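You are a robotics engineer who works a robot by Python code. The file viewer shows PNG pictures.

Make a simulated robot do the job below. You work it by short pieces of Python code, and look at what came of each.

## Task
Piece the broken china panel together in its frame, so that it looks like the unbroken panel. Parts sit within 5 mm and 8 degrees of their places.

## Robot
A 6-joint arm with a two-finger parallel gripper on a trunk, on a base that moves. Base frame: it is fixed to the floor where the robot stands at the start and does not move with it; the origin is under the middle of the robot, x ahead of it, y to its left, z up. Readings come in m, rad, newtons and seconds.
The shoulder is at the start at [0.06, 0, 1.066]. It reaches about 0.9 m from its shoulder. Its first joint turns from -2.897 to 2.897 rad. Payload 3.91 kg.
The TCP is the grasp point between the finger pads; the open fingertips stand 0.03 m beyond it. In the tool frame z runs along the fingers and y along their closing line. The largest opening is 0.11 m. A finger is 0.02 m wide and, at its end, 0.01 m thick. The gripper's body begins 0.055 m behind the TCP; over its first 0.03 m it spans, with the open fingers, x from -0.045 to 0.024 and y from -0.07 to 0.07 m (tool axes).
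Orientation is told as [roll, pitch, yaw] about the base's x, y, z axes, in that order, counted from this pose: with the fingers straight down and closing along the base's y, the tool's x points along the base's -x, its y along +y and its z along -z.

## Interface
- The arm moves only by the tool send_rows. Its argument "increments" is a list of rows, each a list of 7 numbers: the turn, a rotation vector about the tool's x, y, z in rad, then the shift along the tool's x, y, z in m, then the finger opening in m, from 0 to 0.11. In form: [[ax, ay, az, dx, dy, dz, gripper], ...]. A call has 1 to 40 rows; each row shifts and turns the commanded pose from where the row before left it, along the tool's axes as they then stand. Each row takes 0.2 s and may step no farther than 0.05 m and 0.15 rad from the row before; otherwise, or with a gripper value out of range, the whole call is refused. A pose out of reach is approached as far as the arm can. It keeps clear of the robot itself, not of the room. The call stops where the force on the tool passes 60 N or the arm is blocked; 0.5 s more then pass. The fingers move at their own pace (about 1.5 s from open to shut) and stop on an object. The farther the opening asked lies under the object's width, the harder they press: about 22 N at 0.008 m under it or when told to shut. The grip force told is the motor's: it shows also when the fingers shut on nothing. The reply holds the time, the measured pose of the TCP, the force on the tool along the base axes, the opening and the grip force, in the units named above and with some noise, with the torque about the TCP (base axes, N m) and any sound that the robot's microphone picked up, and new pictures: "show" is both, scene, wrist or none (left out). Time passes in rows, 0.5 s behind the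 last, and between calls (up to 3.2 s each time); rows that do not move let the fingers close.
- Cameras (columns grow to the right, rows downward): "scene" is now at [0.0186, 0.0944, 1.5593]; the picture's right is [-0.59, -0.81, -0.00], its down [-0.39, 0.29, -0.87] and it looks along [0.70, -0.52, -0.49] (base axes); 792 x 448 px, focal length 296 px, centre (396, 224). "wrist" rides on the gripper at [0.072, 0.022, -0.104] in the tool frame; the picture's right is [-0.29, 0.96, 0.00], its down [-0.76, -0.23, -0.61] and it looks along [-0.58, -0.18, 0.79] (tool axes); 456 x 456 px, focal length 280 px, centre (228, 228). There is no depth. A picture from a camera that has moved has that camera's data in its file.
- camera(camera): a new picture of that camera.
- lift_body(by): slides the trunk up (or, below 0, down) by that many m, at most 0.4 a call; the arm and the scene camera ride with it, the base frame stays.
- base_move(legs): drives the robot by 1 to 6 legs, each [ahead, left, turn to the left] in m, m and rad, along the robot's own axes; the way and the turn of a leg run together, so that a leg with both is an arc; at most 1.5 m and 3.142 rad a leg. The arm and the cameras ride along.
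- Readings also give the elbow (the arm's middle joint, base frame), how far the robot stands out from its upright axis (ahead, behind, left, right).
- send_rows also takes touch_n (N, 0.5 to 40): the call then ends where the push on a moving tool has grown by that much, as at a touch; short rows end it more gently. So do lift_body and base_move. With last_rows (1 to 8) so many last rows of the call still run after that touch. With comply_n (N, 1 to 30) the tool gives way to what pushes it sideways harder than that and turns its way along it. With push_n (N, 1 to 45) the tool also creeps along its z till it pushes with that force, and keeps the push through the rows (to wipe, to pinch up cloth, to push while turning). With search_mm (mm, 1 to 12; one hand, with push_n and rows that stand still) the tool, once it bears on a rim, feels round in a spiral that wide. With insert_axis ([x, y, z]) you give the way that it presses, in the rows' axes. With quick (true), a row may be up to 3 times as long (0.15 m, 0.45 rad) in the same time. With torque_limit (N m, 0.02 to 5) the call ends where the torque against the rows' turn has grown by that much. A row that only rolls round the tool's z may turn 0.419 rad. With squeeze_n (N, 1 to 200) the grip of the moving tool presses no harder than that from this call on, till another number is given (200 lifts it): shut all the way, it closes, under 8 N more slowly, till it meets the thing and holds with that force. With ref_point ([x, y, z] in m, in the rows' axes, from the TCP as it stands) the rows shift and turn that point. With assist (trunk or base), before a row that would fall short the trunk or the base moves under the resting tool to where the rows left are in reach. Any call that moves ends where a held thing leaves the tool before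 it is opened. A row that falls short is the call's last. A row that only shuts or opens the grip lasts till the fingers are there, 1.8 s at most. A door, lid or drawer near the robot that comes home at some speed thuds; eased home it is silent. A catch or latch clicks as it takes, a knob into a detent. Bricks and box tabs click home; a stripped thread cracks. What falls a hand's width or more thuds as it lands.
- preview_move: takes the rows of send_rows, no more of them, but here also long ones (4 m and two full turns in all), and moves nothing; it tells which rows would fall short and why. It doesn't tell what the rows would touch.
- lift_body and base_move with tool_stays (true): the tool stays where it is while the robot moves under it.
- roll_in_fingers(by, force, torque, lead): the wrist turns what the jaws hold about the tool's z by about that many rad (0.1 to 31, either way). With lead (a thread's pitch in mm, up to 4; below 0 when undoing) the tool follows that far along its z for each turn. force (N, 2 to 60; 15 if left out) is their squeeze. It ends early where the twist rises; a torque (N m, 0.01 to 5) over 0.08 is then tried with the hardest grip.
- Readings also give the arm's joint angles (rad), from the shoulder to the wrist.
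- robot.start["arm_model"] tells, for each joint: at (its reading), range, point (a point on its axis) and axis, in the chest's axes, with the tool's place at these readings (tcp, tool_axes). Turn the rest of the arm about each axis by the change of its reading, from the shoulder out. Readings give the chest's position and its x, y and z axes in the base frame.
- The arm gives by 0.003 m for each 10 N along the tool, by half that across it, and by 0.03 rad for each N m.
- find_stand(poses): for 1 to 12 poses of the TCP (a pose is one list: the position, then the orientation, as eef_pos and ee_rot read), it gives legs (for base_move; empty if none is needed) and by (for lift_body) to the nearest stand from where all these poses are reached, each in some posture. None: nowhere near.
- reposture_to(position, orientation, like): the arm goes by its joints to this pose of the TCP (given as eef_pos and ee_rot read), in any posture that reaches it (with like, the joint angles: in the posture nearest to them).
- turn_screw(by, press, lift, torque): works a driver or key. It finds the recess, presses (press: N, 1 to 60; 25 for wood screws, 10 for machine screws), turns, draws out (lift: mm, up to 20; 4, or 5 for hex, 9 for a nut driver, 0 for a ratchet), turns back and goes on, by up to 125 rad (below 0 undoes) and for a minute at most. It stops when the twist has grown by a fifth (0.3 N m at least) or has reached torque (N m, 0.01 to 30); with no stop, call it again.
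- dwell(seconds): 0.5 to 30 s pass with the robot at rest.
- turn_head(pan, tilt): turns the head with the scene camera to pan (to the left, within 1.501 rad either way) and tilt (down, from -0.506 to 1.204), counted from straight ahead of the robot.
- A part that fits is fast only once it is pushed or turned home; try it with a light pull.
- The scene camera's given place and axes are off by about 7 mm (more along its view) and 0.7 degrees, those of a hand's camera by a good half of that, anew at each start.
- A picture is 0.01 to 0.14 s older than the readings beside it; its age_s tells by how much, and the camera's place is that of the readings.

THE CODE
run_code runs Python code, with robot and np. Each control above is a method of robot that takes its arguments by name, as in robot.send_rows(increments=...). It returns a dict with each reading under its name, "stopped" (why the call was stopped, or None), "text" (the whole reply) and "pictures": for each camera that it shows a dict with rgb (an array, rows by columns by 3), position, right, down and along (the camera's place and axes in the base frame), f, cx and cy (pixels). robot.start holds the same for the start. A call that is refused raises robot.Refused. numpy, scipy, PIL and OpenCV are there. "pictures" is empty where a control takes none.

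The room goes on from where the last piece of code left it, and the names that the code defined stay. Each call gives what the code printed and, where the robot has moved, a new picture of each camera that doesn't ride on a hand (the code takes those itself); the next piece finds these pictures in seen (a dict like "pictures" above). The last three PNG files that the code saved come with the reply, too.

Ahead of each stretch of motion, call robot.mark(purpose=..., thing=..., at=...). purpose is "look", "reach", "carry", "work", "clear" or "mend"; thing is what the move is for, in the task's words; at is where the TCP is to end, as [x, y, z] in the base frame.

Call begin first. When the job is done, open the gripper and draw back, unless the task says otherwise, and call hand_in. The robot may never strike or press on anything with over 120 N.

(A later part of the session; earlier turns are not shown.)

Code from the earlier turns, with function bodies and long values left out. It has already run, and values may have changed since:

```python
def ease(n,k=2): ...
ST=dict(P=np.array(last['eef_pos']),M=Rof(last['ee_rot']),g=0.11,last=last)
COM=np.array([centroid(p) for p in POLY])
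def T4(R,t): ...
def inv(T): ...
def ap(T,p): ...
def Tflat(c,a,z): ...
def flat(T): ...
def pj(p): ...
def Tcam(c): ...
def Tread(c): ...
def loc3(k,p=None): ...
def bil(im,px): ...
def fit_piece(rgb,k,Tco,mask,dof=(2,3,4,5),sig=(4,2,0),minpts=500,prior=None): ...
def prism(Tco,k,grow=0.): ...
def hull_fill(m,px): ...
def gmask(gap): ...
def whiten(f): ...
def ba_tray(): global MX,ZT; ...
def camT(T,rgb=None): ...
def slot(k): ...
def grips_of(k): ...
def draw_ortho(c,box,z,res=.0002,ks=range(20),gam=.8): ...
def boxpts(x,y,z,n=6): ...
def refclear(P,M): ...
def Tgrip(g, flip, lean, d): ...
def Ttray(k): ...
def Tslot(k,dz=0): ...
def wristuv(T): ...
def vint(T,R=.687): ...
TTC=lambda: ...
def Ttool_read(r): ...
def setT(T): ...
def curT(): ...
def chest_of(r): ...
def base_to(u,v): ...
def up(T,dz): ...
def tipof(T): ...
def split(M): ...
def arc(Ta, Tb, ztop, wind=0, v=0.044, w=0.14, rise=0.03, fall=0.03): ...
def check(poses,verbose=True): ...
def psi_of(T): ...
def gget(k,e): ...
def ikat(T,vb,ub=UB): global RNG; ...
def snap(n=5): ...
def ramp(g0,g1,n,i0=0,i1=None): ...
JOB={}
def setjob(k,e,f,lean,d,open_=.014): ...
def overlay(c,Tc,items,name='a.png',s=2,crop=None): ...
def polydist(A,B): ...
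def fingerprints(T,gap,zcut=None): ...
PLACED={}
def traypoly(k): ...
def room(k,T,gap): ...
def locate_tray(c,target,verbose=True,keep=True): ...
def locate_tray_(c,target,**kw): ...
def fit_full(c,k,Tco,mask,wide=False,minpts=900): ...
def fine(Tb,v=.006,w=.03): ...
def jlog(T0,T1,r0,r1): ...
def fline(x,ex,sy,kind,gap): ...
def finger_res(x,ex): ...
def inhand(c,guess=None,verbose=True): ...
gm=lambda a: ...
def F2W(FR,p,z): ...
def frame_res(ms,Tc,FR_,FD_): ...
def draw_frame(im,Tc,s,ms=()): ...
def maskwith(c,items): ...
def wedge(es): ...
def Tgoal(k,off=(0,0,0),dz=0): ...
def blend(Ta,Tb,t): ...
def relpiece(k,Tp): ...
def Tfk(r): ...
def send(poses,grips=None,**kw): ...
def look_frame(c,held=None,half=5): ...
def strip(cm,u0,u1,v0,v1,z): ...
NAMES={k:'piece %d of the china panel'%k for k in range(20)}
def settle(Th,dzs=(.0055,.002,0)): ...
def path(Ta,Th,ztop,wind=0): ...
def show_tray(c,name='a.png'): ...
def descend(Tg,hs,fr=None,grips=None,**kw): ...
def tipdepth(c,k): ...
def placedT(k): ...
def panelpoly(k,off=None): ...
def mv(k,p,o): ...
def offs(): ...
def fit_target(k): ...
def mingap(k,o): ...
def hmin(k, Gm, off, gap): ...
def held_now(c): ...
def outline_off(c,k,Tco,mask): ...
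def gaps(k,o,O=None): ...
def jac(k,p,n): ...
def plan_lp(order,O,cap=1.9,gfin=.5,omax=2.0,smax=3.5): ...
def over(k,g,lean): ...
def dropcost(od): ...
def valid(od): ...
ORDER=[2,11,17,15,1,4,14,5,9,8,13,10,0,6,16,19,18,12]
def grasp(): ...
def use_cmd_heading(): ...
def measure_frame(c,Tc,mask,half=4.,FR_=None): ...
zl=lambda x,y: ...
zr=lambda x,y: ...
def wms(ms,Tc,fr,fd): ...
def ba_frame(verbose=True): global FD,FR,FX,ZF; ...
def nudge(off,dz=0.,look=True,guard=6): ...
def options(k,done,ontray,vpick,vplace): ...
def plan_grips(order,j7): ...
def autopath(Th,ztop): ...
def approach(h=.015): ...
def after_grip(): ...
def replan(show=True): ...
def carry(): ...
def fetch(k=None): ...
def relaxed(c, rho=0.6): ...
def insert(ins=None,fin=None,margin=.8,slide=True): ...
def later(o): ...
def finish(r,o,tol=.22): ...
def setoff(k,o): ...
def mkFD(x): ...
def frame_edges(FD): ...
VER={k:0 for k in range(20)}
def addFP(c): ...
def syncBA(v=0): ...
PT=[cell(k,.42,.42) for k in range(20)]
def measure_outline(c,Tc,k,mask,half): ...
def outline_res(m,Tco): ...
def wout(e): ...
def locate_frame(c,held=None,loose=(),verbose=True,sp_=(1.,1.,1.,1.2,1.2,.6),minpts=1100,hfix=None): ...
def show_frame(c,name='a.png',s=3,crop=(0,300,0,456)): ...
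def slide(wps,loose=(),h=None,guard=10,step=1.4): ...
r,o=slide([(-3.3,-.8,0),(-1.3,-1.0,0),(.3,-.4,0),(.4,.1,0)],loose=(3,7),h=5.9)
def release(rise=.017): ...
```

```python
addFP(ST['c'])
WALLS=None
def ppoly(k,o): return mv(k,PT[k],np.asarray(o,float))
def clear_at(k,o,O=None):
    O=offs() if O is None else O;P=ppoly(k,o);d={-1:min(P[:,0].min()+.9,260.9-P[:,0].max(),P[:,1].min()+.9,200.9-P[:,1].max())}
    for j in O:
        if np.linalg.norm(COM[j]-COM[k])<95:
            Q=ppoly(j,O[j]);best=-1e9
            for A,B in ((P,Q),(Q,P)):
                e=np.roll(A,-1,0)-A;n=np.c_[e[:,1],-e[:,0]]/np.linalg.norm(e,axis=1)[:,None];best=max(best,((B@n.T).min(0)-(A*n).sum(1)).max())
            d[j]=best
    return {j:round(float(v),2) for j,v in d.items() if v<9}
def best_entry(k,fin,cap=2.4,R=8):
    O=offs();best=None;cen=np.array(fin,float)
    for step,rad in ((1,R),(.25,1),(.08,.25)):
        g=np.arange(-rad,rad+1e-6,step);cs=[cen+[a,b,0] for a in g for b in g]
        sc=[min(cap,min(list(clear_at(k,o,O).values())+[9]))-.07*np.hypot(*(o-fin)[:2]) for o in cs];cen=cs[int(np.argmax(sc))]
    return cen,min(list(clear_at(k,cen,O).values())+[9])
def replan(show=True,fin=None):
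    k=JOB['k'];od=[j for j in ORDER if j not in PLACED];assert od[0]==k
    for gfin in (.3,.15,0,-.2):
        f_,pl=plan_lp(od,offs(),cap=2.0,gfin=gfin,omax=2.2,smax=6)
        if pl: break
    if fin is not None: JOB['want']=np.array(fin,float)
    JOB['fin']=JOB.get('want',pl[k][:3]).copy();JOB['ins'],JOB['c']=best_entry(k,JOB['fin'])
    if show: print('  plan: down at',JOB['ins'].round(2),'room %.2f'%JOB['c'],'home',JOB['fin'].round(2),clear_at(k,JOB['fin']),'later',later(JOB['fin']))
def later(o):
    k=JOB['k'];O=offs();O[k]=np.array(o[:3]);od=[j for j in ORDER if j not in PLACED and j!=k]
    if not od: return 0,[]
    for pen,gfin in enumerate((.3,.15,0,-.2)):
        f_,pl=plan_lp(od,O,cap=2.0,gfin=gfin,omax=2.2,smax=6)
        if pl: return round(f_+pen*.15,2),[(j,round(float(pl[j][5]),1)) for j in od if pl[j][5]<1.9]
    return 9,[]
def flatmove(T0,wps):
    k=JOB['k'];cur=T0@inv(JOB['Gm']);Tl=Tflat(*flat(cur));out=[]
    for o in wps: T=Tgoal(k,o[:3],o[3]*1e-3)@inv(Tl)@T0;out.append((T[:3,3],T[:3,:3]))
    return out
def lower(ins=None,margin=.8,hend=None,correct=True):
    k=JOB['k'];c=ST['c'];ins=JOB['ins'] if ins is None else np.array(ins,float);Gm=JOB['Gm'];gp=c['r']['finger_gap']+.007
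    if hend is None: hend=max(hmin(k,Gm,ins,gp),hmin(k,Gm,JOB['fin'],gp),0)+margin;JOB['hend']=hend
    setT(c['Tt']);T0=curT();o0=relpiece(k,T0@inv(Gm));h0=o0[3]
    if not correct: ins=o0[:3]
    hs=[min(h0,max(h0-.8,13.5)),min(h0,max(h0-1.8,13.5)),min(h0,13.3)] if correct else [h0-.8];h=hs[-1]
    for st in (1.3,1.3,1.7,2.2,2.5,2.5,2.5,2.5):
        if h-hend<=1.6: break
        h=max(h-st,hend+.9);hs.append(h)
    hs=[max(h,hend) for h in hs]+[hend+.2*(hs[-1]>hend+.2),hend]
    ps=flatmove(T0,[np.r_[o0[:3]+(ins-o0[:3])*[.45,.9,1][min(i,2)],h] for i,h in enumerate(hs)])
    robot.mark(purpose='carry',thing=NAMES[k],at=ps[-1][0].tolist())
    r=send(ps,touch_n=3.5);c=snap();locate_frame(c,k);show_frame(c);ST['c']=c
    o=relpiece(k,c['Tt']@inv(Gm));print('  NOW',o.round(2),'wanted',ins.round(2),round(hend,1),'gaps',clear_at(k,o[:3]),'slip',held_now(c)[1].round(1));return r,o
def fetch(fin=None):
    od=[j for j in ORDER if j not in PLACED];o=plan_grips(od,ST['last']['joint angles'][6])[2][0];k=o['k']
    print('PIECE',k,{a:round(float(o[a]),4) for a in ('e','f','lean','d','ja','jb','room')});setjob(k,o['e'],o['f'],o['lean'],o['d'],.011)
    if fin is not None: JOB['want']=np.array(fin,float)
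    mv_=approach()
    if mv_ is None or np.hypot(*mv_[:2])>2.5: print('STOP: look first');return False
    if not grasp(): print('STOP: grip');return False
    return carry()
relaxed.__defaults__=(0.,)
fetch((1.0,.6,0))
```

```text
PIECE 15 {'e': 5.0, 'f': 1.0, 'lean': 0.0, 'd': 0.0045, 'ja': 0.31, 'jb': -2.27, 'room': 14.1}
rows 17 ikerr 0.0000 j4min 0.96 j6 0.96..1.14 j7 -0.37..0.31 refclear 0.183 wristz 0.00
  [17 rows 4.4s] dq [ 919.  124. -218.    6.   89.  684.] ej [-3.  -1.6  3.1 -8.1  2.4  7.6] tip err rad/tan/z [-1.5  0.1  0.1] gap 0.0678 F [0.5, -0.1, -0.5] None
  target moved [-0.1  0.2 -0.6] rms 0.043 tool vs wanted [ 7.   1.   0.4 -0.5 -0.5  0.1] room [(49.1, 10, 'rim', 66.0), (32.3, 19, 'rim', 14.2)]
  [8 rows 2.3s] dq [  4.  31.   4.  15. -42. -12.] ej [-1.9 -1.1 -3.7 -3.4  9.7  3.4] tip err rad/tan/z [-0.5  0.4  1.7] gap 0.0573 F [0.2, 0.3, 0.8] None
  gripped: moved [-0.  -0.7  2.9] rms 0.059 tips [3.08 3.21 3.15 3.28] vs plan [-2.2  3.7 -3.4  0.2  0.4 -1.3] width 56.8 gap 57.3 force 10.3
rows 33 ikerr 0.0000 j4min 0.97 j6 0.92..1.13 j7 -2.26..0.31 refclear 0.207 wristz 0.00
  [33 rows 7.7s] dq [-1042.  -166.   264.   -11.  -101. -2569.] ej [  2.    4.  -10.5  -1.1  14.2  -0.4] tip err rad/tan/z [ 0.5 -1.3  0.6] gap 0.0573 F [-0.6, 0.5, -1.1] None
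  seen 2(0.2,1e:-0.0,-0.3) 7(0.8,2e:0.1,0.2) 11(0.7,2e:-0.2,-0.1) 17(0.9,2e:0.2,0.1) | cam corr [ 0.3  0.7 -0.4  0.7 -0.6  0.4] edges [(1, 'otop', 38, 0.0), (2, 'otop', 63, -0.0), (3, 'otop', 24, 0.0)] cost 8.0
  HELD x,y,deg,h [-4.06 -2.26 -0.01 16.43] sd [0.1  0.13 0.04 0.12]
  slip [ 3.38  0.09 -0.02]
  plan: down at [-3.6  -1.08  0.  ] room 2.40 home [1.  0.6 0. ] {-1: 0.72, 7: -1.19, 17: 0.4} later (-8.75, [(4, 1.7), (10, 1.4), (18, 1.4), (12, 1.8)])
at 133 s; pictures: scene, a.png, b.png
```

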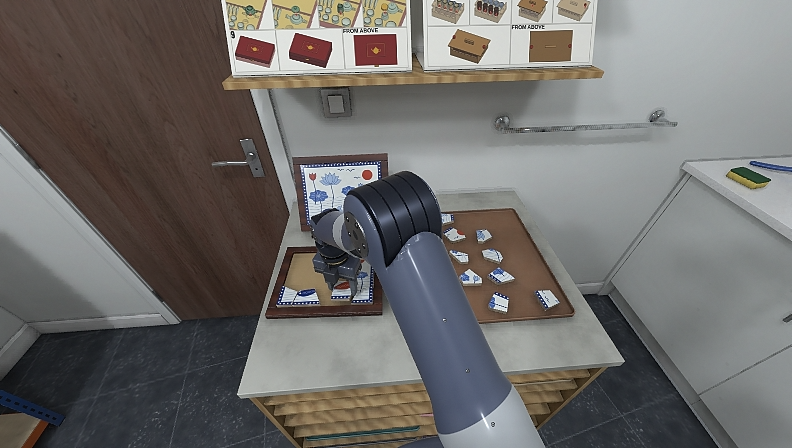

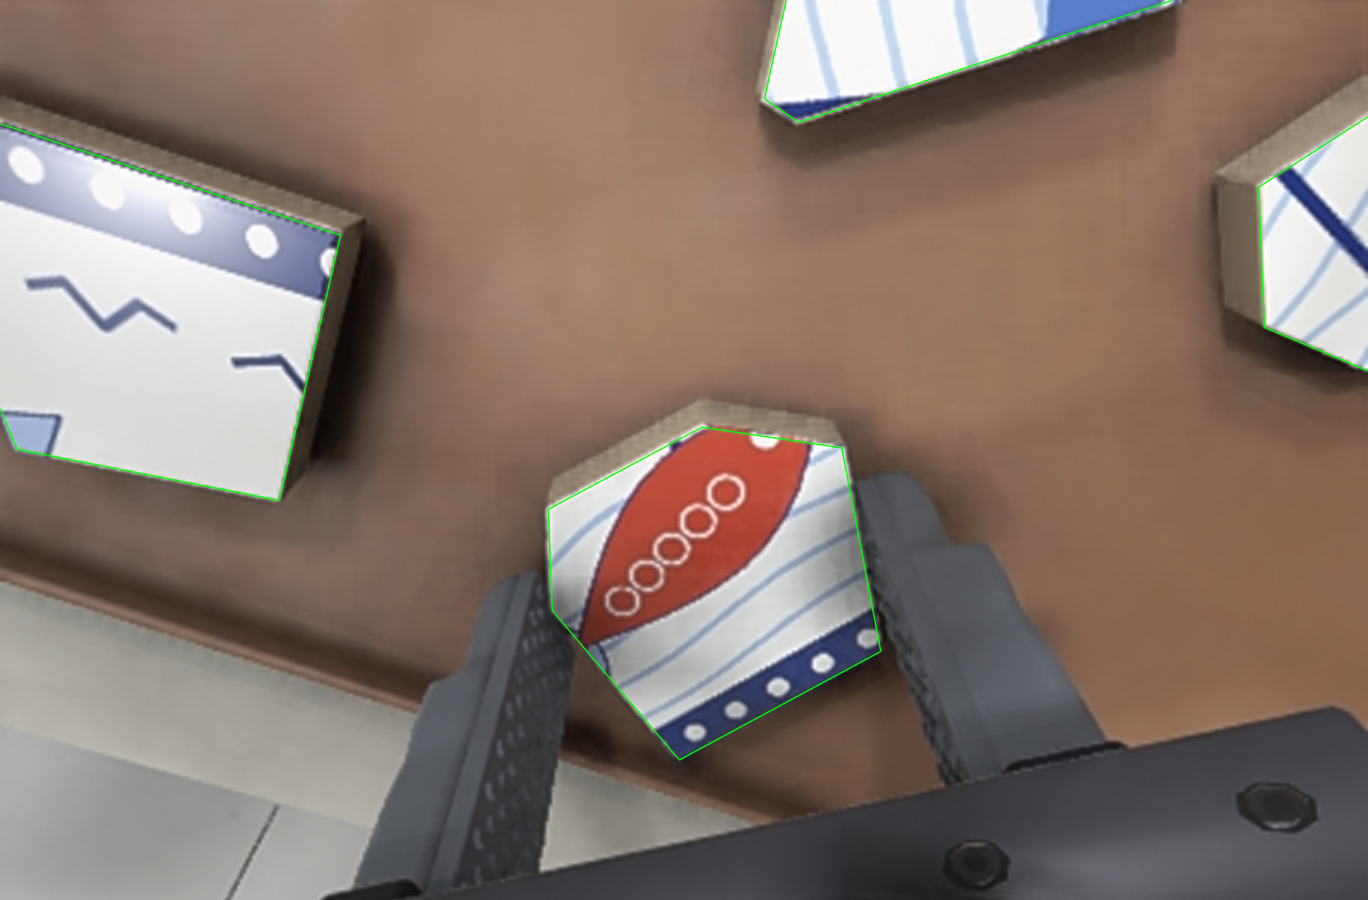

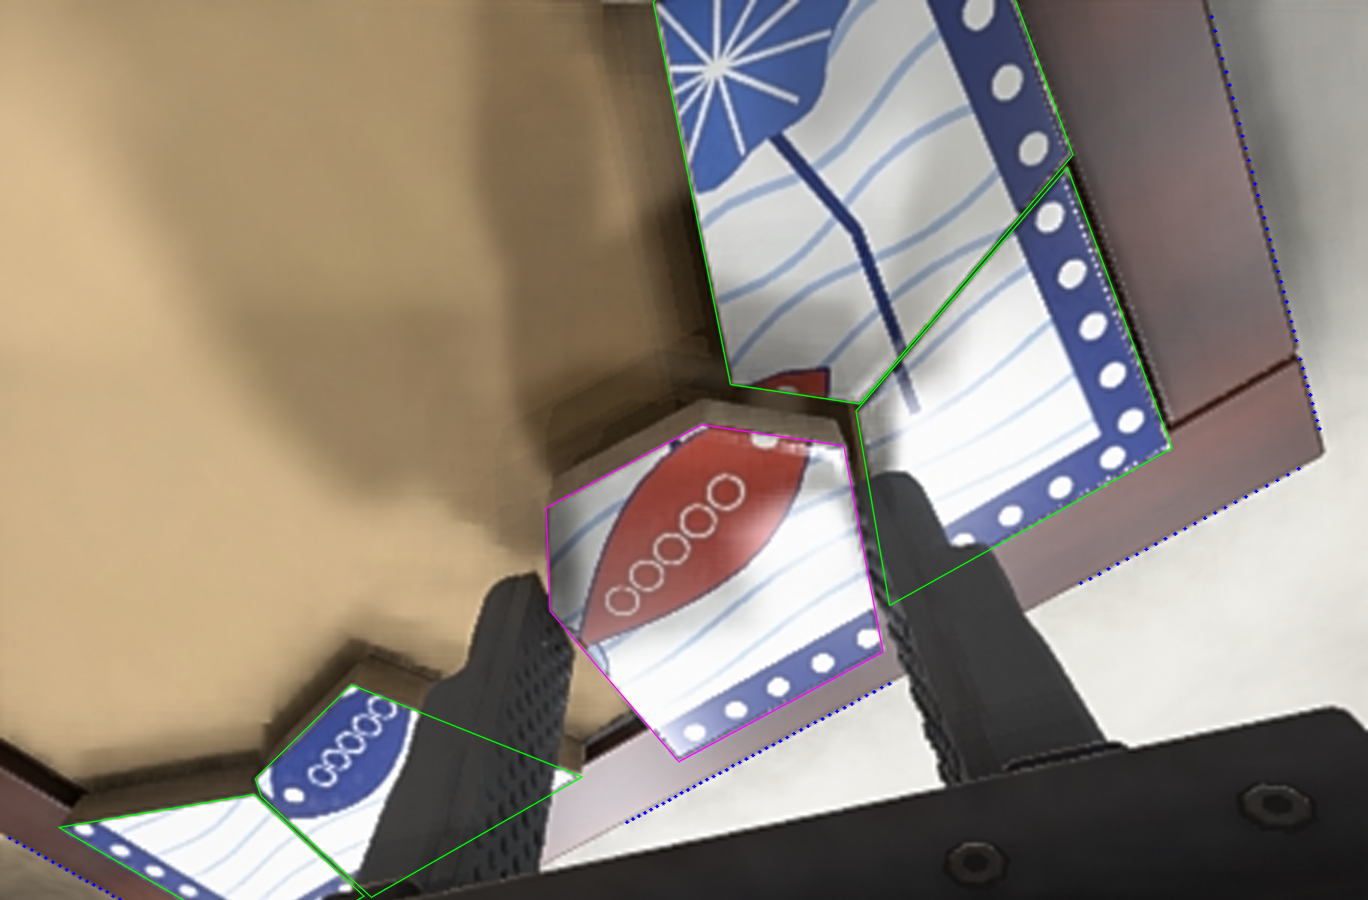

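```python
def seat(wps=None,loose=(),margin=.8,guard=9,ins=None):
    # down and home in one motion, where there is room
    k=JOB['k'];c=ST['c'];Gm=JOB['Gm'];gp=c['r']['finger_gap']+.007;setT(c['Tt']);T0=curT();o0=relpiece(k,T0@inv(Gm));h0=o0[3]
    wps=[JOB['fin']] if wps is None else [np.array(w,float) for w in wps];JOB['fin']=wps[-1]
    if ins is None: ins=o0[:3] if min(list(clear_at(k,o0[:3]).values())+[9])>min(JOB['c'],2.2)-.35 else JOB['ins']
    hend=max(max(hmin(k,Gm,w,gp) for w in [ins]+wps),0)+margin;JOB['hend']=hend
    hs=[min(h0,max(h0-1,13.5)),min(h0,max(h0-2.5,13.5))] if np.hypot(*(ins-o0[:3])[:2])>.05 else [];n0=len(hs);h=hs[-1] if hs else h0
    for st in (1.3,2,2.5,2.5,3,3,3,3):
        if h-hend<=1.3: break
        h=max(h-st,hend+.7);hs.append(h)
    path_=[np.r_[o0[:3]+(ins-o0[:3])*([.5,1][min(i,1)] if n0 else 1),h] for i,h in enumerate(hs)]
    pts=np.array([path_[-1]]+[[*w,hend] for w in wps]);L=np.r_[0,np.cumsum(np.linalg.norm(np.diff(pts,axis=0)*[1,1,.5,1],axis=1))+1e-6];n=max(2,int(np.ceil(L[-1]/1.4))+1)
    for t in ease(n,1): path_.append(np.array([np.interp(t*L[-1],L,pts[:,i]) for i in range(3)]+[hend+.7*max(0,1-2.5*t)]))
    ps=flatmove(T0,path_+[path_[-1]]);robot.mark(purpose='carry',thing=NAMES[k],at=ps[-1][0].tolist())
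    print('  down at',np.round(ins,2),clear_at(k,ins));r=send(ps,touch_n=guard)
    for j in loose: VER[j]+=1
    c=snap();locate_frame(c,k,loose=loose);show_frame(c);ST['c']=c
    o=relpiece(k,c['Tt']@inv(Gm));print('  NOW',o.round(2),'wanted',wps[-1].round(2),round(hend,1),'gaps',clear_at(k,o[:3]),'slip',held_now(c)[1].round(1));return r,o
addFP(ST['c']);setoff(7,(-.9,.5,.3))
r,o=seat([(-1,-.3,0),(1.2,.5,0)],loose=(7,));print(later(o))
```

```text
down at [-4.06 -2.26 -0.01] {-1: 3.58, 7: 4.57, 17: 1.91}
  [12 rows 2.6s] dq [  4.   8.  35.   1. -50.  -5.] ej [ -0.7   2.1 -11.6  -3.   15.1   2.9] tip err rad/tan/z [ 1.3 -0.2  1.8] gap 0.057 F [2.0, -0.2, 2.2] None
  placed 7 frac 0.72 rms 0.053 edges 1 off [0.64 1.45 0.03] change [ 1.5  1.  -4.7] free tilt/z [-3.5 16.4  0.5]
  seen 2(0.3,1e:-0.2,-0.1) 11(0.6,2e:-0.5,-0.0) 17(0.9,2e:0.1,-0.0) | cam corr [ 0.1 -0.  -0.4  1.4 -1.5  0.1] edges [(1, 'otop', 38, 0.0), (2, 'otop', 46, -0.0), (3, 'otop', 7, 0.1)] cost 8.7
  HELD x,y,deg,h [ 0.56  0.75 -0.07  4.28] sd [0.09 0.14 0.04 0.12]
  NOW [ 0.56  0.75 -0.07  4.28] wanted [1.2 0.5 0. ] 4.0 gaps {-1: 0.54, 7: 1.1, 17: 0.87} slip [ 2.6  0.1 -0.1]
(-8.82, [(4, 1.7), (10, 1.5), (18, 1.5), (12, 1.7)])
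at 136 s; pictures: scene, a.png
```

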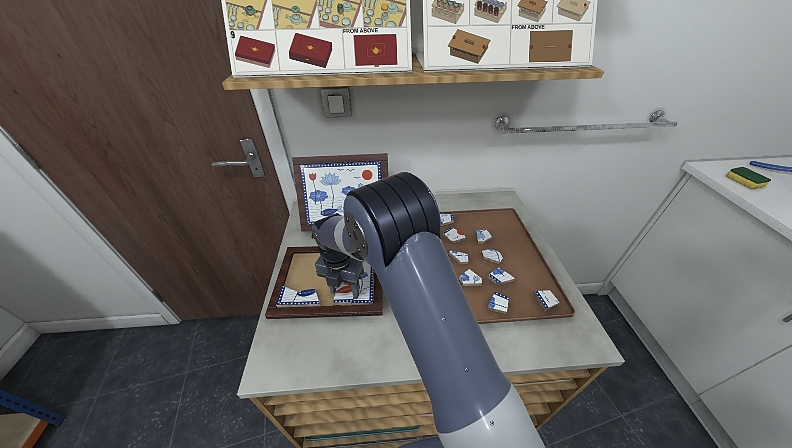

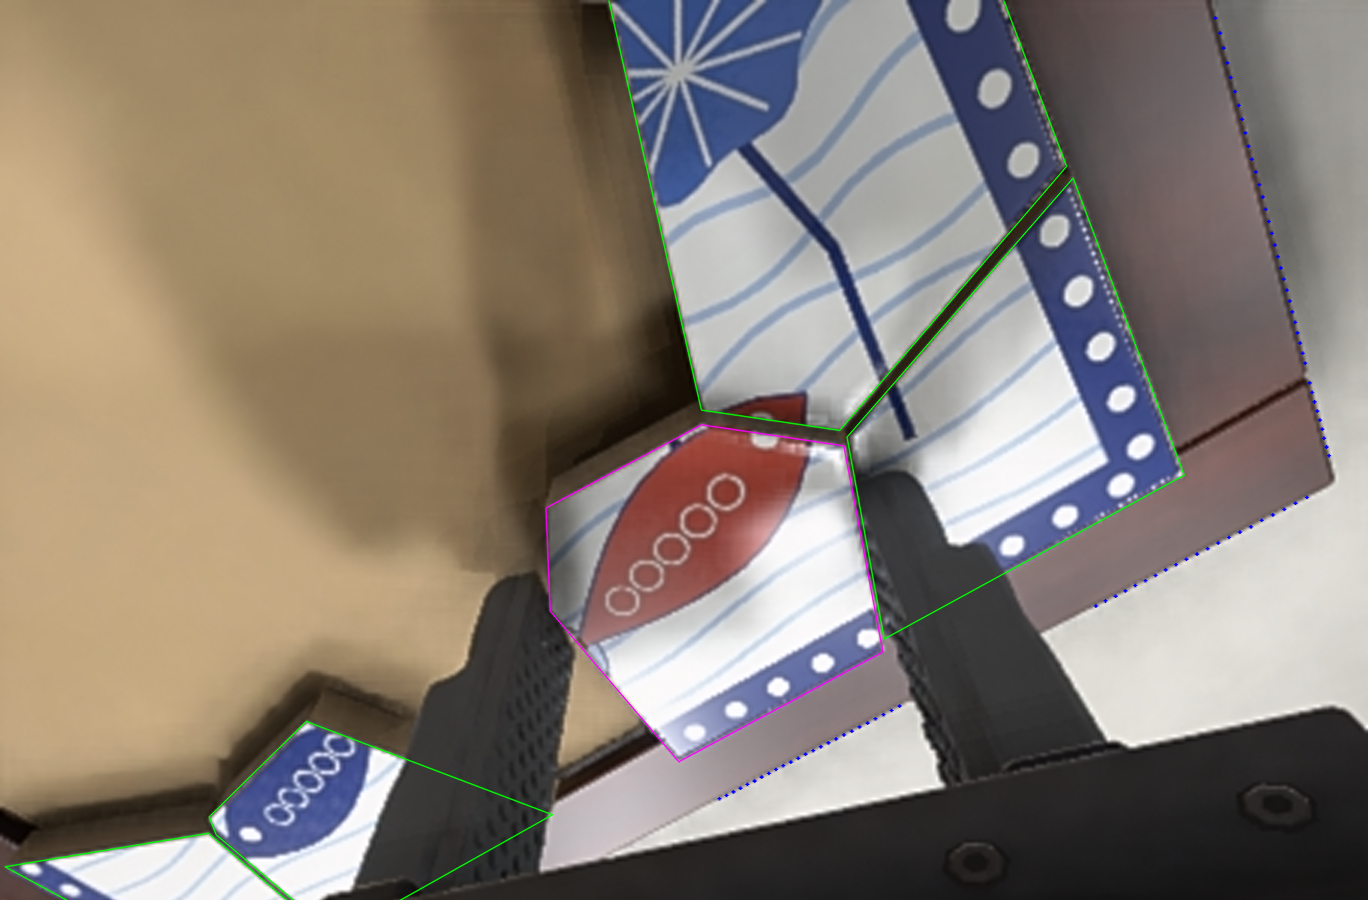

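```python
release(); addFP(ST['c'])
print(offs())
print([k for k in ORDER if k not in PLACED])
```

```text
[4 rows 1.4s] dq [  1. -33.   9.   3.  18.  -3.] ej [ 3.2 -0.2 -4.   3.8  7.8 -5.7] tip err rad/tan/z [-0.  -1.   1.1] gap 0.0644 F [-1.4, 0.0, -0.4] None
  placed 15 frac 1.00 rms 0.083 edges 4 off [0.45 0.45 0.05] change [-0.1 -0.3  2.1] free tilt/z [11.3  5.4  0.3]
  seen 2(0.3,1e:0.0,-0.1) 7(0.8,2e:0.2,-0.1) 11(0.8,2e:0.0,-0.1) 17(0.9,2e:-0.1,-0.0) | cam corr [ 0.8  0.2  0.6  1.8 -0.6 -0.3] edges [(1, 'otop', 40, -0.0), (2, 'otop', 73, -0.1), (3, 'otop', 25, -0.0)] cost 7.9
PLACED 15 [0.45 0.45 0.05] moved in the drop [-0.11 -0.29  0.12] gaps {-1: 0.8, 17: 0.8, 7: 1.5}
{7: array([ 0.767 ,  1.3744, -0.0391]), 3: array([ 0.4447,  1.1696, -0.5119]), 2: array([ 0.481 ,  0.3793, -0.5891]), 11: array([ 0.1215, -0.784 ,  0.0895]), 17: array([ 0.3211,  0.4952, -0.1657]), 15: array([0.4513, 0.4525, 0.0471])}
[1, 4, 14, 5, 9, 8, 13, 10, 0, 6, 16, 19, 18, 12]
at 137 s; pictures: scene, a.png
```

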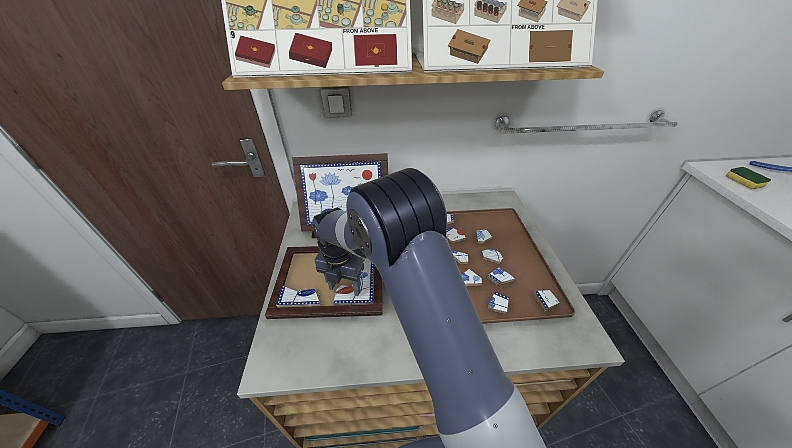

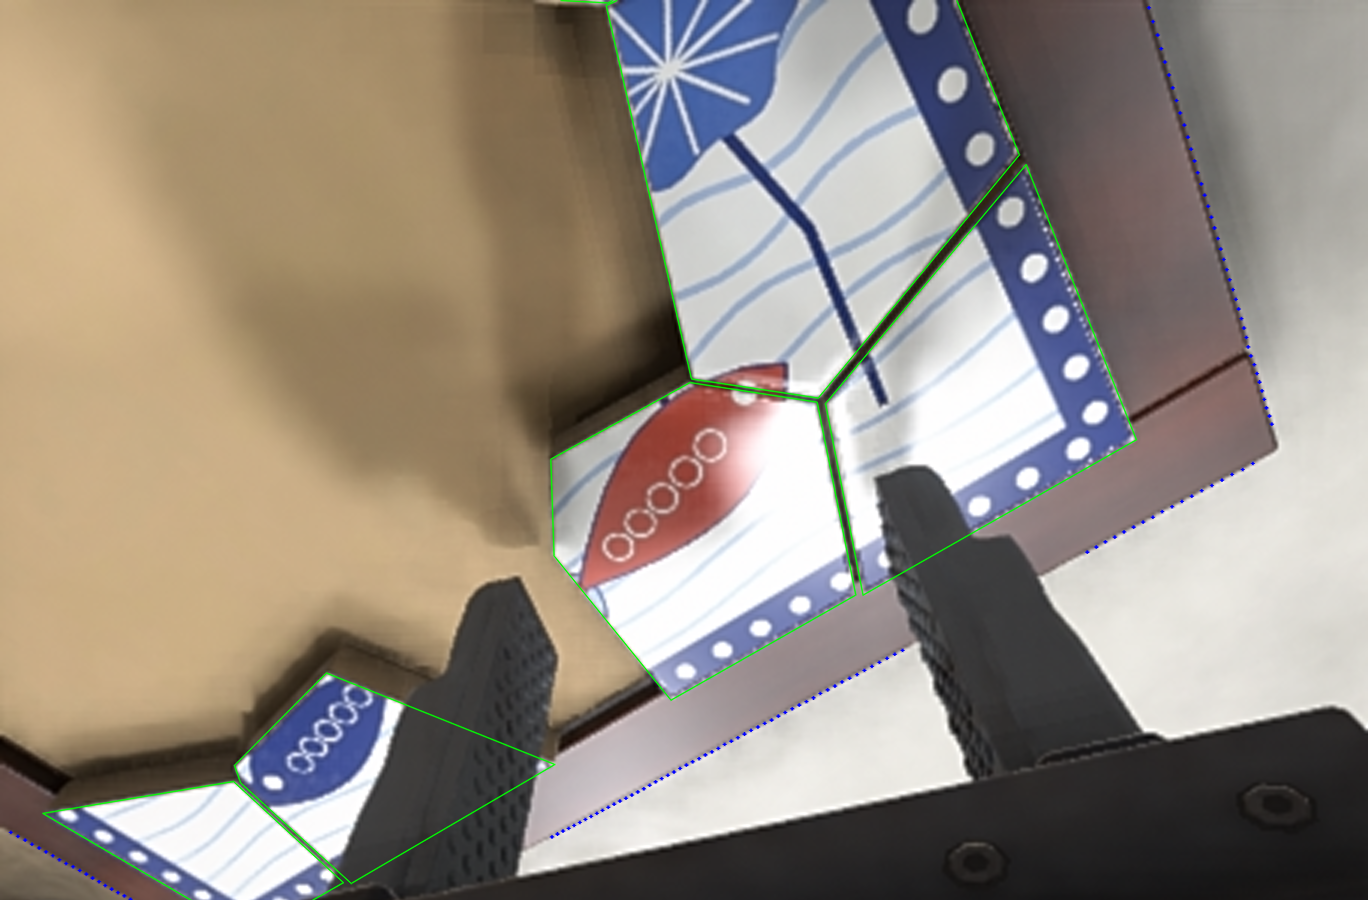

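```python
import inspect
src=inspect.getsource(options).replace("d=.0045 if lean==0 else min(.0072,.0045+lean*.00015)","d=.0049 if lean==0 else min(.0072,.0049+lean*.00013)")
exec(src)
fetch()
```

```text
PIECE 1 {'e': 3.0, 'f': -1.0, 'lean': 30.0, 'd': 0.0072, 'ja': -2.42, 'jb': -0.36, 'room': 0.5}
rows 16 ikerr 0.0000 j4min 0.32 j6 0.90..0.99 j7 -2.44..-2.27 refclear 0.083 wristz 1.11
  [16 rows 4.4s] dq [ 538.  493. -896. -337.  -23. -155.] ej [-1.4  1.  -8.1  0.4 12.5  0.3] tip err rad/tan/z [-0.4  0.6  1.5] gap 0.067 F [0.1, -0.1, 0.3] None
  target moved [-0.2  0.6  5.2] rms 0.034 tool vs wanted [-2.3 -3.7 -2.2  0.2  0.3  0.1] room [(29.8, 5, 'rim', 46.0), (36.6, 0, 'rim', 1.0)]
  [8 rows 2.5s] dq [  1.  32.   9. -10. -49.  17.] ej [-0.9  1.1 -7.1 -2.1 11.6 -0.2] tip err rad/tan/z [-0.5 -0.2  1.2] gap 0.0557 F [-1.1, -0.6, 0.6] None
  gripped: moved [ 0.1  1.1 -1.8] rms 0.043 tips [-2.45 -2.38  7.15  7.21] vs plan [-1.5 -0.1  0.2  0.6  0.2  0.3] width 55.6 gap 55.7 force 10.8
rows 18 ikerr 0.0000 j4min 0.37 j6 0.93..1.81 j7 -2.41..-0.38 refclear 0.057 wristz 1.08
  [18 rows 4.4s] dq [-693. -101.  144.  159.  865. 2032.] ej [  2.3   7.4 -13.   -2.6  11.1  -1.7] tip err rad/tan/z [ 0.2 -1.7 -0.1] gap 0.0556 F [0.4, -0.8, -0.8] None
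  seen 3(0.9,5e:0.2,0.3) 7(1.0,2e:0.2,-0.1) 15(1.0,3e:-0.0,-0.1) 17(1.0,3e:0.1,0.1) | cam corr [ 0.1 -0.8 -0.6  0.7  0.6  1.6] edges [(1, 'otop', 43, 0.0), (2, 'otop', 90, 0.0)] cost 10.0
  HELD x,y,deg,h [-2.1  -8.36  0.03 15.63] sd [0.17 0.09 0.04 0.21]
  slip [ 3.19 -0.1  -0.06]
  plan: down at [-0.67 -7.08  0.  ] room 2.42 home [ 0.43  0.94 -0.  ] {-1: 0.38, 2: 0.19, 15: 0.79} later (-8.38, [(4, 1.8), (10, 1.5), (18, 1.5), (12, 1.7)])
at 148 s; pictures: scene, a.png, b.png
```

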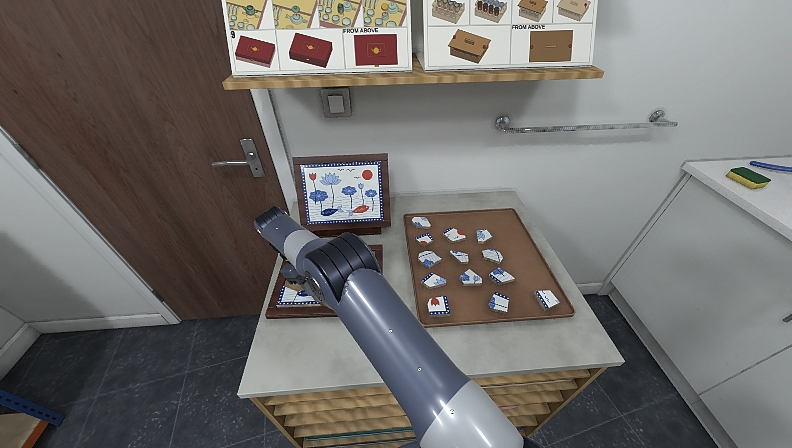

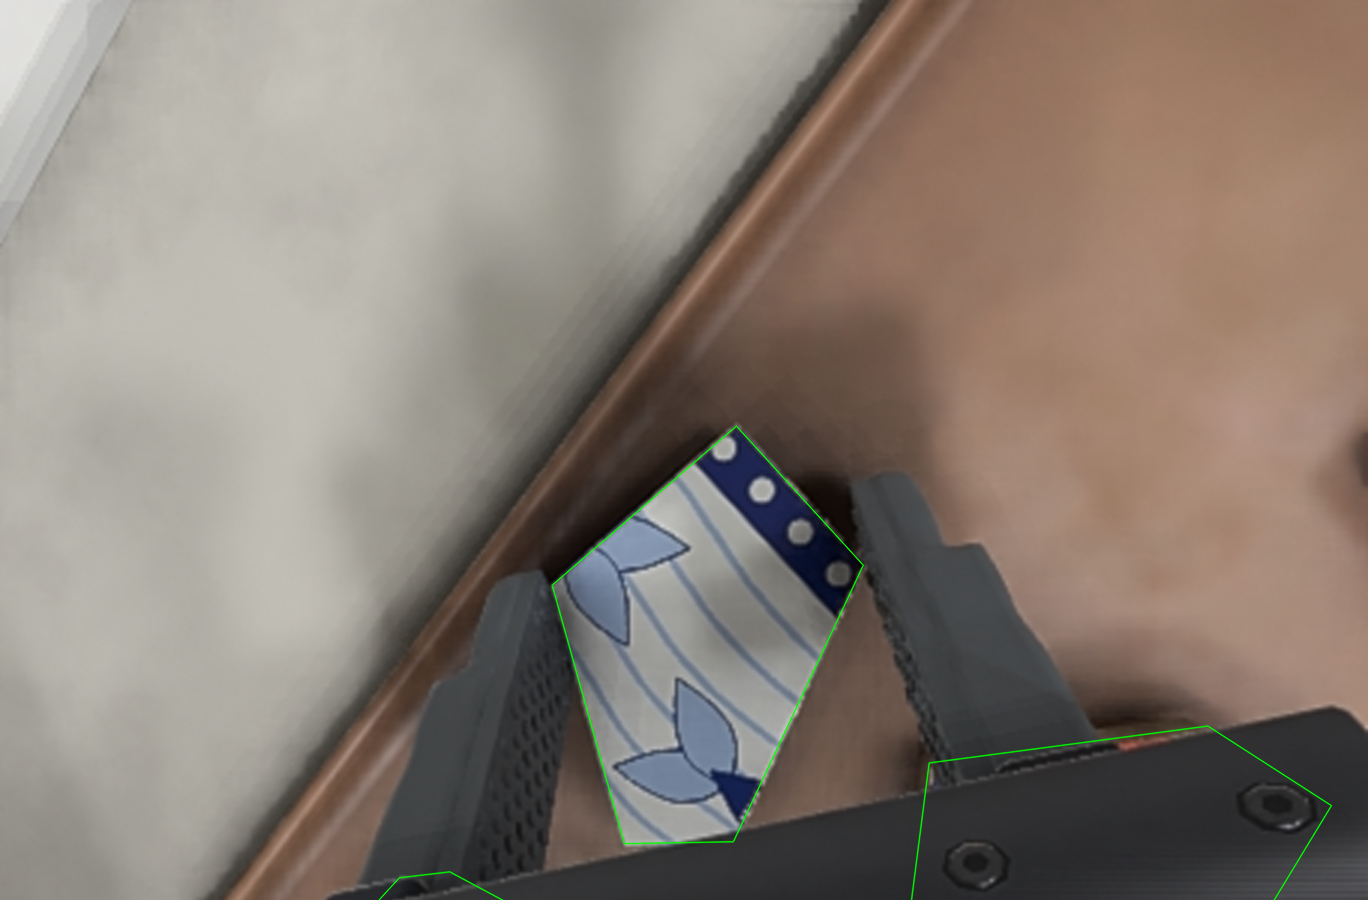

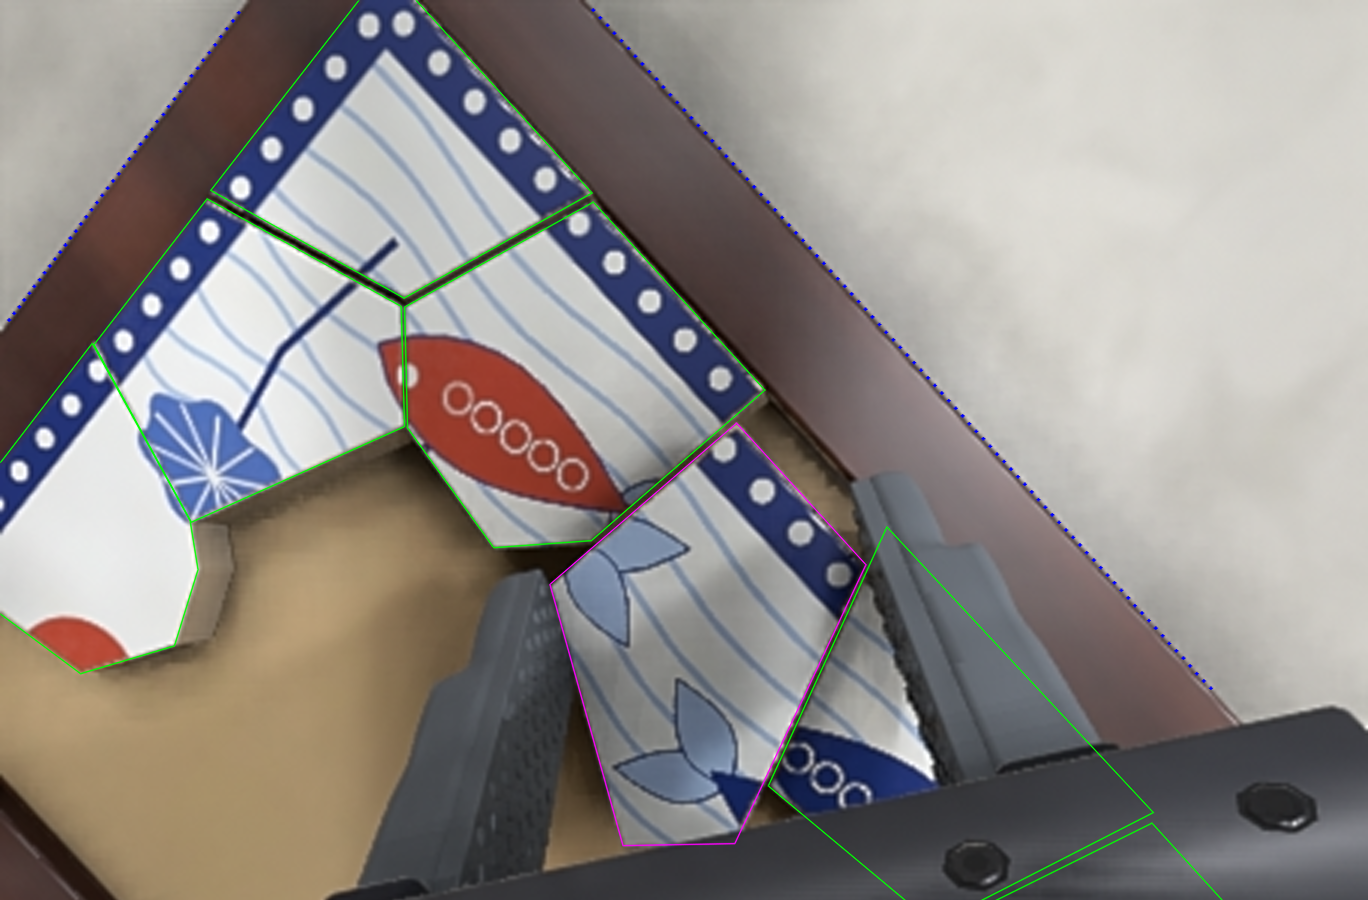

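```python
k=JOB['k'];c=ST['c'];gp=c['r']['finger_gap']+.007
o0=relpiece(k,c['Tt']@inv(JOB['Gm']));print(o0,clear_at(k,o0[:3]))
for w in (JOB['ins'],JOB['fin'],[0.3,-3,0]): print(w,hmin(k,JOB['Gm'],np.array(w,float),gp),clear_at(k,np.array(w,float)))
print(later([0.6,0.6,0]),clear_at(k,[0.6,0.6,0]),later([0.8,0.9,0]),clear_at(k,[0.8,0.9,0]))
```

```text
[-2.0961 -8.3591  0.0346 15.6309] {2: 1.65, 15: 3.94}
[-0.6731 -7.077   0.    ] 7.5988607456047745 {-1: 8.4, 2: 2.44, 15: 2.42}
[ 0.4269  0.943  -0.    ] 7.5988607456047745 {-1: 0.38, 2: 0.19, 15: 0.79}
[0.3, -3, 0] 7.5988607456047745 {-1: 4.32, 2: 1.67, 15: 1.18}
(-8.25, [(4, 1.8), (10, 1.4), (16, 1.9), (18, 1.4), (12, 1.7)]) {-1: 0.72, 2: 0.49, 15: 0.64} (-8.34, [(4, 1.8), (10, 1.5), (16, 1.9), (18, 1.5), (12, 1.7)]) {-1: 0.42, 2: 0.55, 15: 0.42}
at 148 s; pictures: none, as the robot has not moved
```

```python
r,o=seat(wps=[(0.5,-2.5,0),(0.6,0.4,0)],loose=(2,15),margin=.6,ins=JOB['ins'])
print(later(o))
```

```text
down at [-0.67 -7.08  0.  ] {-1: 8.4, 2: 2.44, 15: 2.42}
  [13 rows 2.8s] dq [ -8. -29.  83.   7. -57.  16.] ej [  2.8   6.3 -16.7  -1.8  14.3  -3.7] tip err rad/tan/z [ 1.2 -1.8  1.6] gap 0.0556 F [2.1, -0.7, 2.2] None
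  placed 2 frac 0.18 rms 0.024 edges 0 off [1.05 1.15 0.23] change [ 0.5  0.8 14.3] free tilt/z [ 0.1  0.1 -0.1]
  placed 15 frac 0.99 rms 0.033 edges 2 off [ 0.44  0.29 -0.02] change [ 0.  -0.1 -0.9] free tilt/z [ 2.8 -2.7  0. ]
  seen 3(0.7,4e:-0.0,-0.0) 7(1.0,2e:0.1,-0.1) 17(1.0,3e:0.0,-0.0) | cam corr [ 0.  -0.4  0.3  0.1  0.4  0.3] edges [(1, 'otop', 38, 0.0), (2, 'otop', 62, -0.0)] cost 5.3
  HELD x,y,deg,h [ 0.59 -0.31 -0.    9.15] sd [0.18 0.09 0.05 0.21]
  NOW [ 0.59 -0.31 -0.    9.15] wanted [0.6 0.4 0. ] 8.2 gaps {-1: 1.63, 2: 0.92, 15: 0.72} slip [ 3.3 -0.1 -0.1]
(-7.83, [(4, 1.8), (10, 1.3), (16, 1.6), (19, 1.5), (18, 1.3), (12, 1.4)])
at 151 s; pictures: scene, a.png
```

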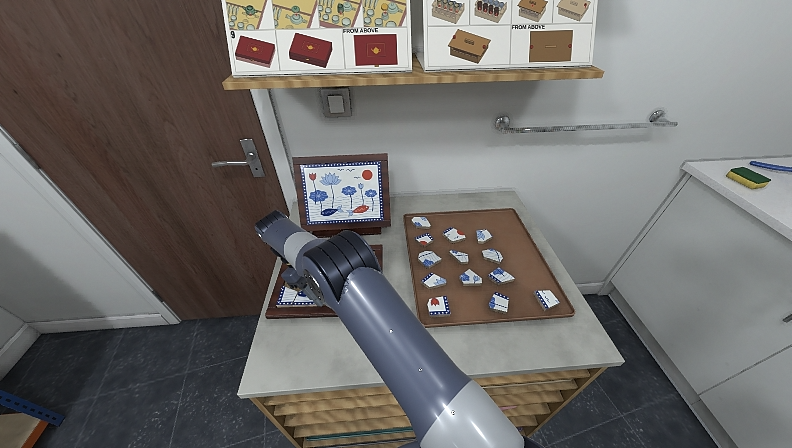

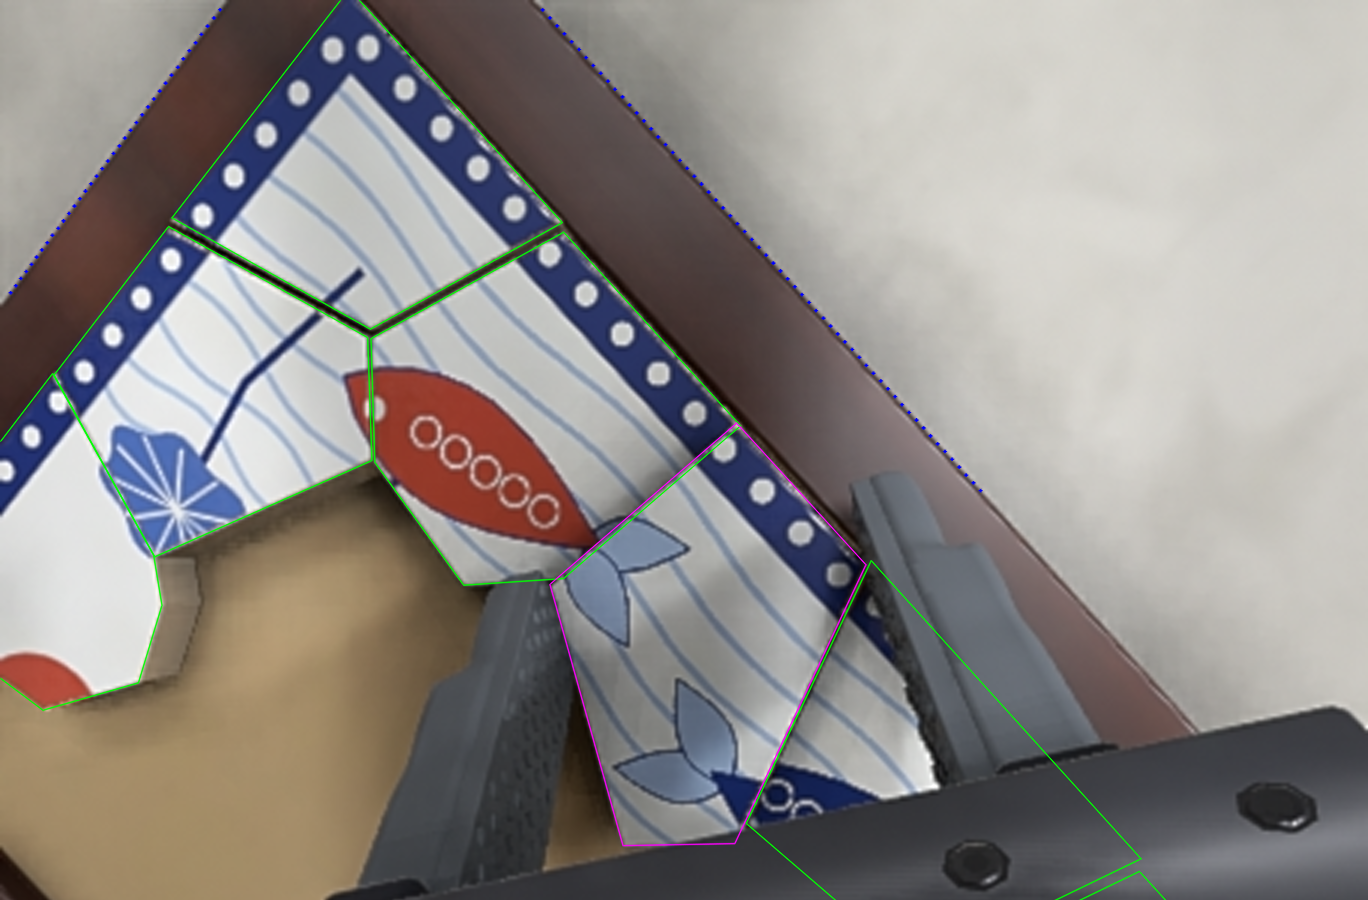

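```python
PLACED[2]=ST['c']['before'][2].copy()
r,o=slide([(0.6,0.7,0)],h=8.6,guard=8)
print(later(o))
```

```text
[4 rows 1.0s] dq [ -4.  -8.  23.   2. -18.   5.] ej [  1.8   5.3 -15.8  -2.4  14.   -1.4] tip err rad/tan/z [ 1.2 -1.4  1.9] gap 0.0556 F [2.5, -2.4, 3.3] None
  seen 3(0.7,4e:0.1,0.0) 7(1.0,2e:-0.1,0.0) 15(1.0,2e:-0.1,0.0) 17(1.0,3e:0.0,0.0) | cam corr [ 0.2 -0.  -0.5 -0.4  0.1  0.7] edges [(1, 'otop', 37, -0.0), (2, 'otop', 62, 0.0)] cost 5.7
  HELD x,y,deg,h [0.44 0.97 0.04 8.98] sd [0.17 0.09 0.05 0.2 ]
  NOW [0.44 0.97 0.04 8.98] wanted (0.6, 0.7, 0) gaps {-1: 0.3, 2: 0.3, 15: 0.9} slip [ 3.4 -0.1 -0.1]
(-8.39, [(4, 1.9), (10, 1.5), (18, 1.5), (12, 1.7)])
at 152 s; pictures: scene, a.png
```

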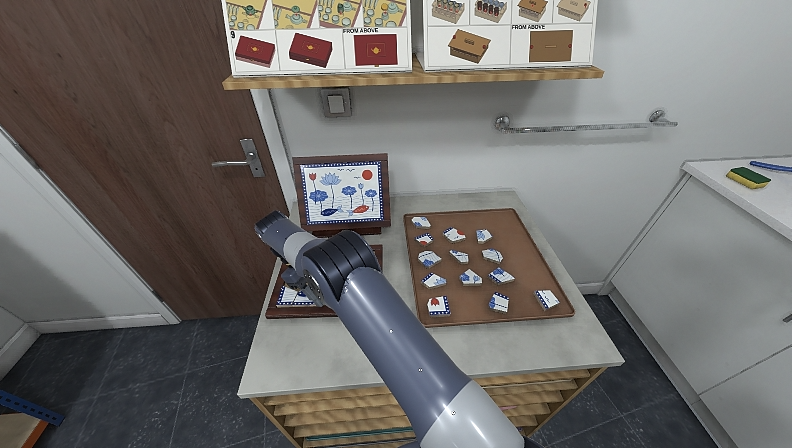

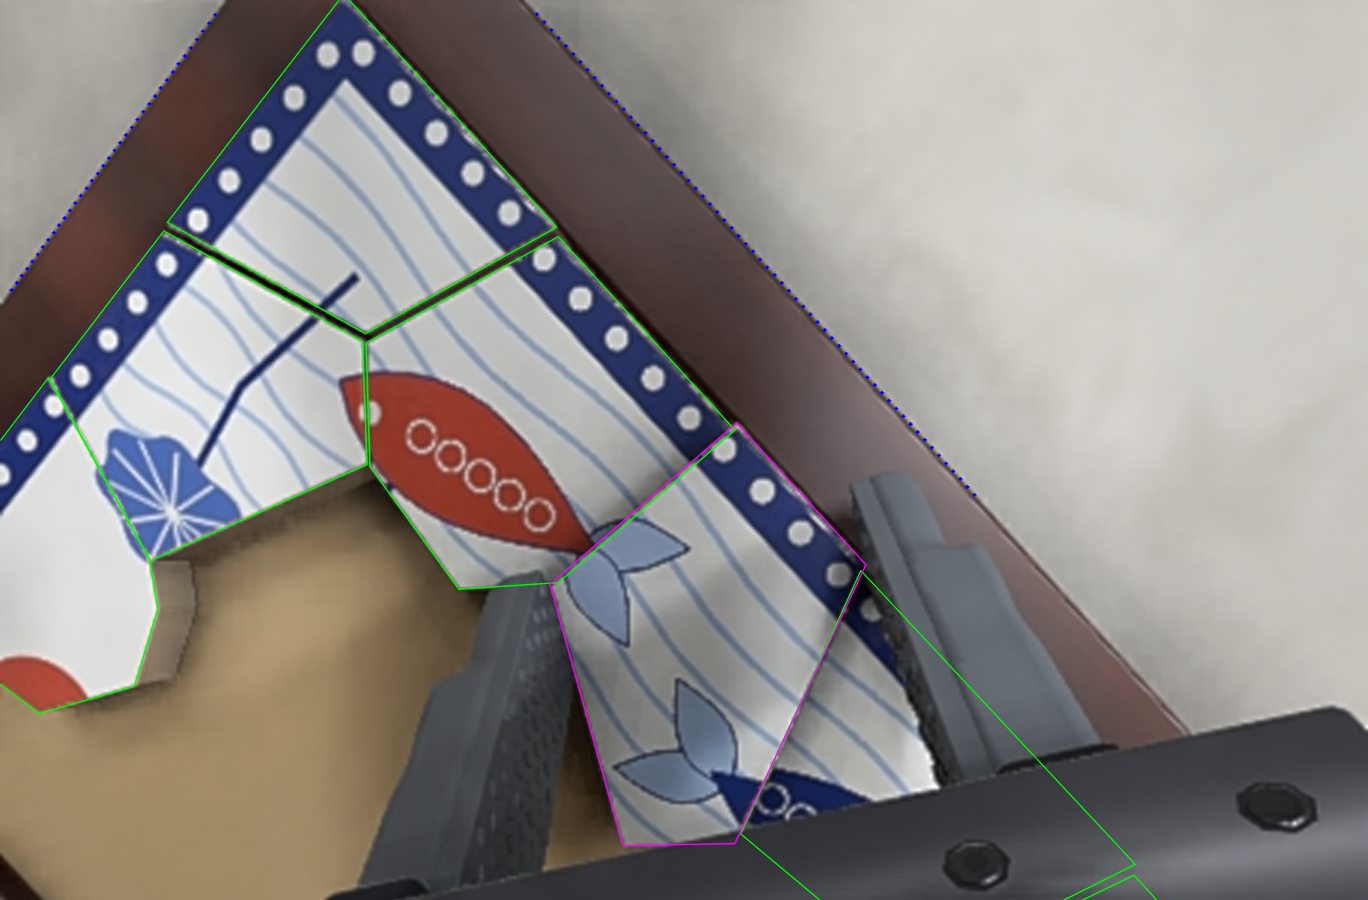

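```python
def release(rise=.017,at=None):
    k=JOB['k'];c=ST['c'];cur=c['Tt']@inv(JOB['Gm']);o0=relpiece(k,cur);pre=[]
    if at is None: setT(c['Tt']);T0=curT()
    else:
        setT(relaxed(c));T0=curT();pre=flatmove(T0,[at,at]);T0=T4(pre[-1][1],pre[-1][0]);cur=T0@inv(JOB['Gm']);o0=relpiece(k,cur)
    s=flat(cur)
    robot.mark(purpose='clear',thing=NAMES[k],at=up(T0,rise)[:3,3].tolist())
    ps=[(T0[:3,3],T0[:3,:3])]+[(up(T0,rise*t)[:3,3],T0[:3,:3]) for t in (.15,.6,1)]
    r=send(pre+ps,[ST['g']]*len(pre)+[round(c['r']['finger_gap']+.007,4)]*4)
    PLACED[k]=np.r_[s[0],s[1]];c=snap();locate_frame(c,None,loose=(k,));show_frame(c);ST['c']=c;setT(c['Tt']);o=relpiece(k,placedT(k))
    print('PLACED',k,o[:3].round(2),'moved in the drop',(o-o0)[:3].round(2),'gaps',mingap(k,o[:3]))
release(at=np.array([0.55,0.45,0,9.0]))
```

```text
  [6 rows 1.8s] dq [ -1. -31.  15.   1.  12.  -5.] ej [ 1.2  2.9 -9.9 -0.8 11.3 -0.1] tip err rad/tan/z [ 0.3 -0.7  1.8] gap 0.0627 F [0.7, 0.0, -0.2] None
  placed 1 frac 1.00 rms 0.048 edges 3 off [ 0.74  1.07 -0.41] change [ 0.2  0.6 -7.2] free tilt/z [  3.4 -68.5   1.3]
  placed 2 frac 0.33 rms 0.024 edges 1 off [0.87 1.2  0.09] change [ 0.4  0.8 11.9] free tilt/z [-0.9  0.2  0.1]
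  seen 3(0.9,5e:0.0,0.2) 7(1.0,2e:0.1,-0.0) 15(1.0,4e:0.1,-0.0) 17(1.0,3e:0.0,0.0) | cam corr [1.  0.1 0.1 0.1 0.4 0.8] edges [(0, 'otop', 6, -0.1), (1, 'otop', 59, 0.0), (2, 'otop', 62, -0.0)] cost 12.7
PLACED 1 [ 0.74  1.07 -0.41] moved in the drop [ 0.19  0.62 -0.41] gaps {-1: 0.2, 2: 0.6, 15: 0.4}
at 154 s; pictures: scene, a.png
```

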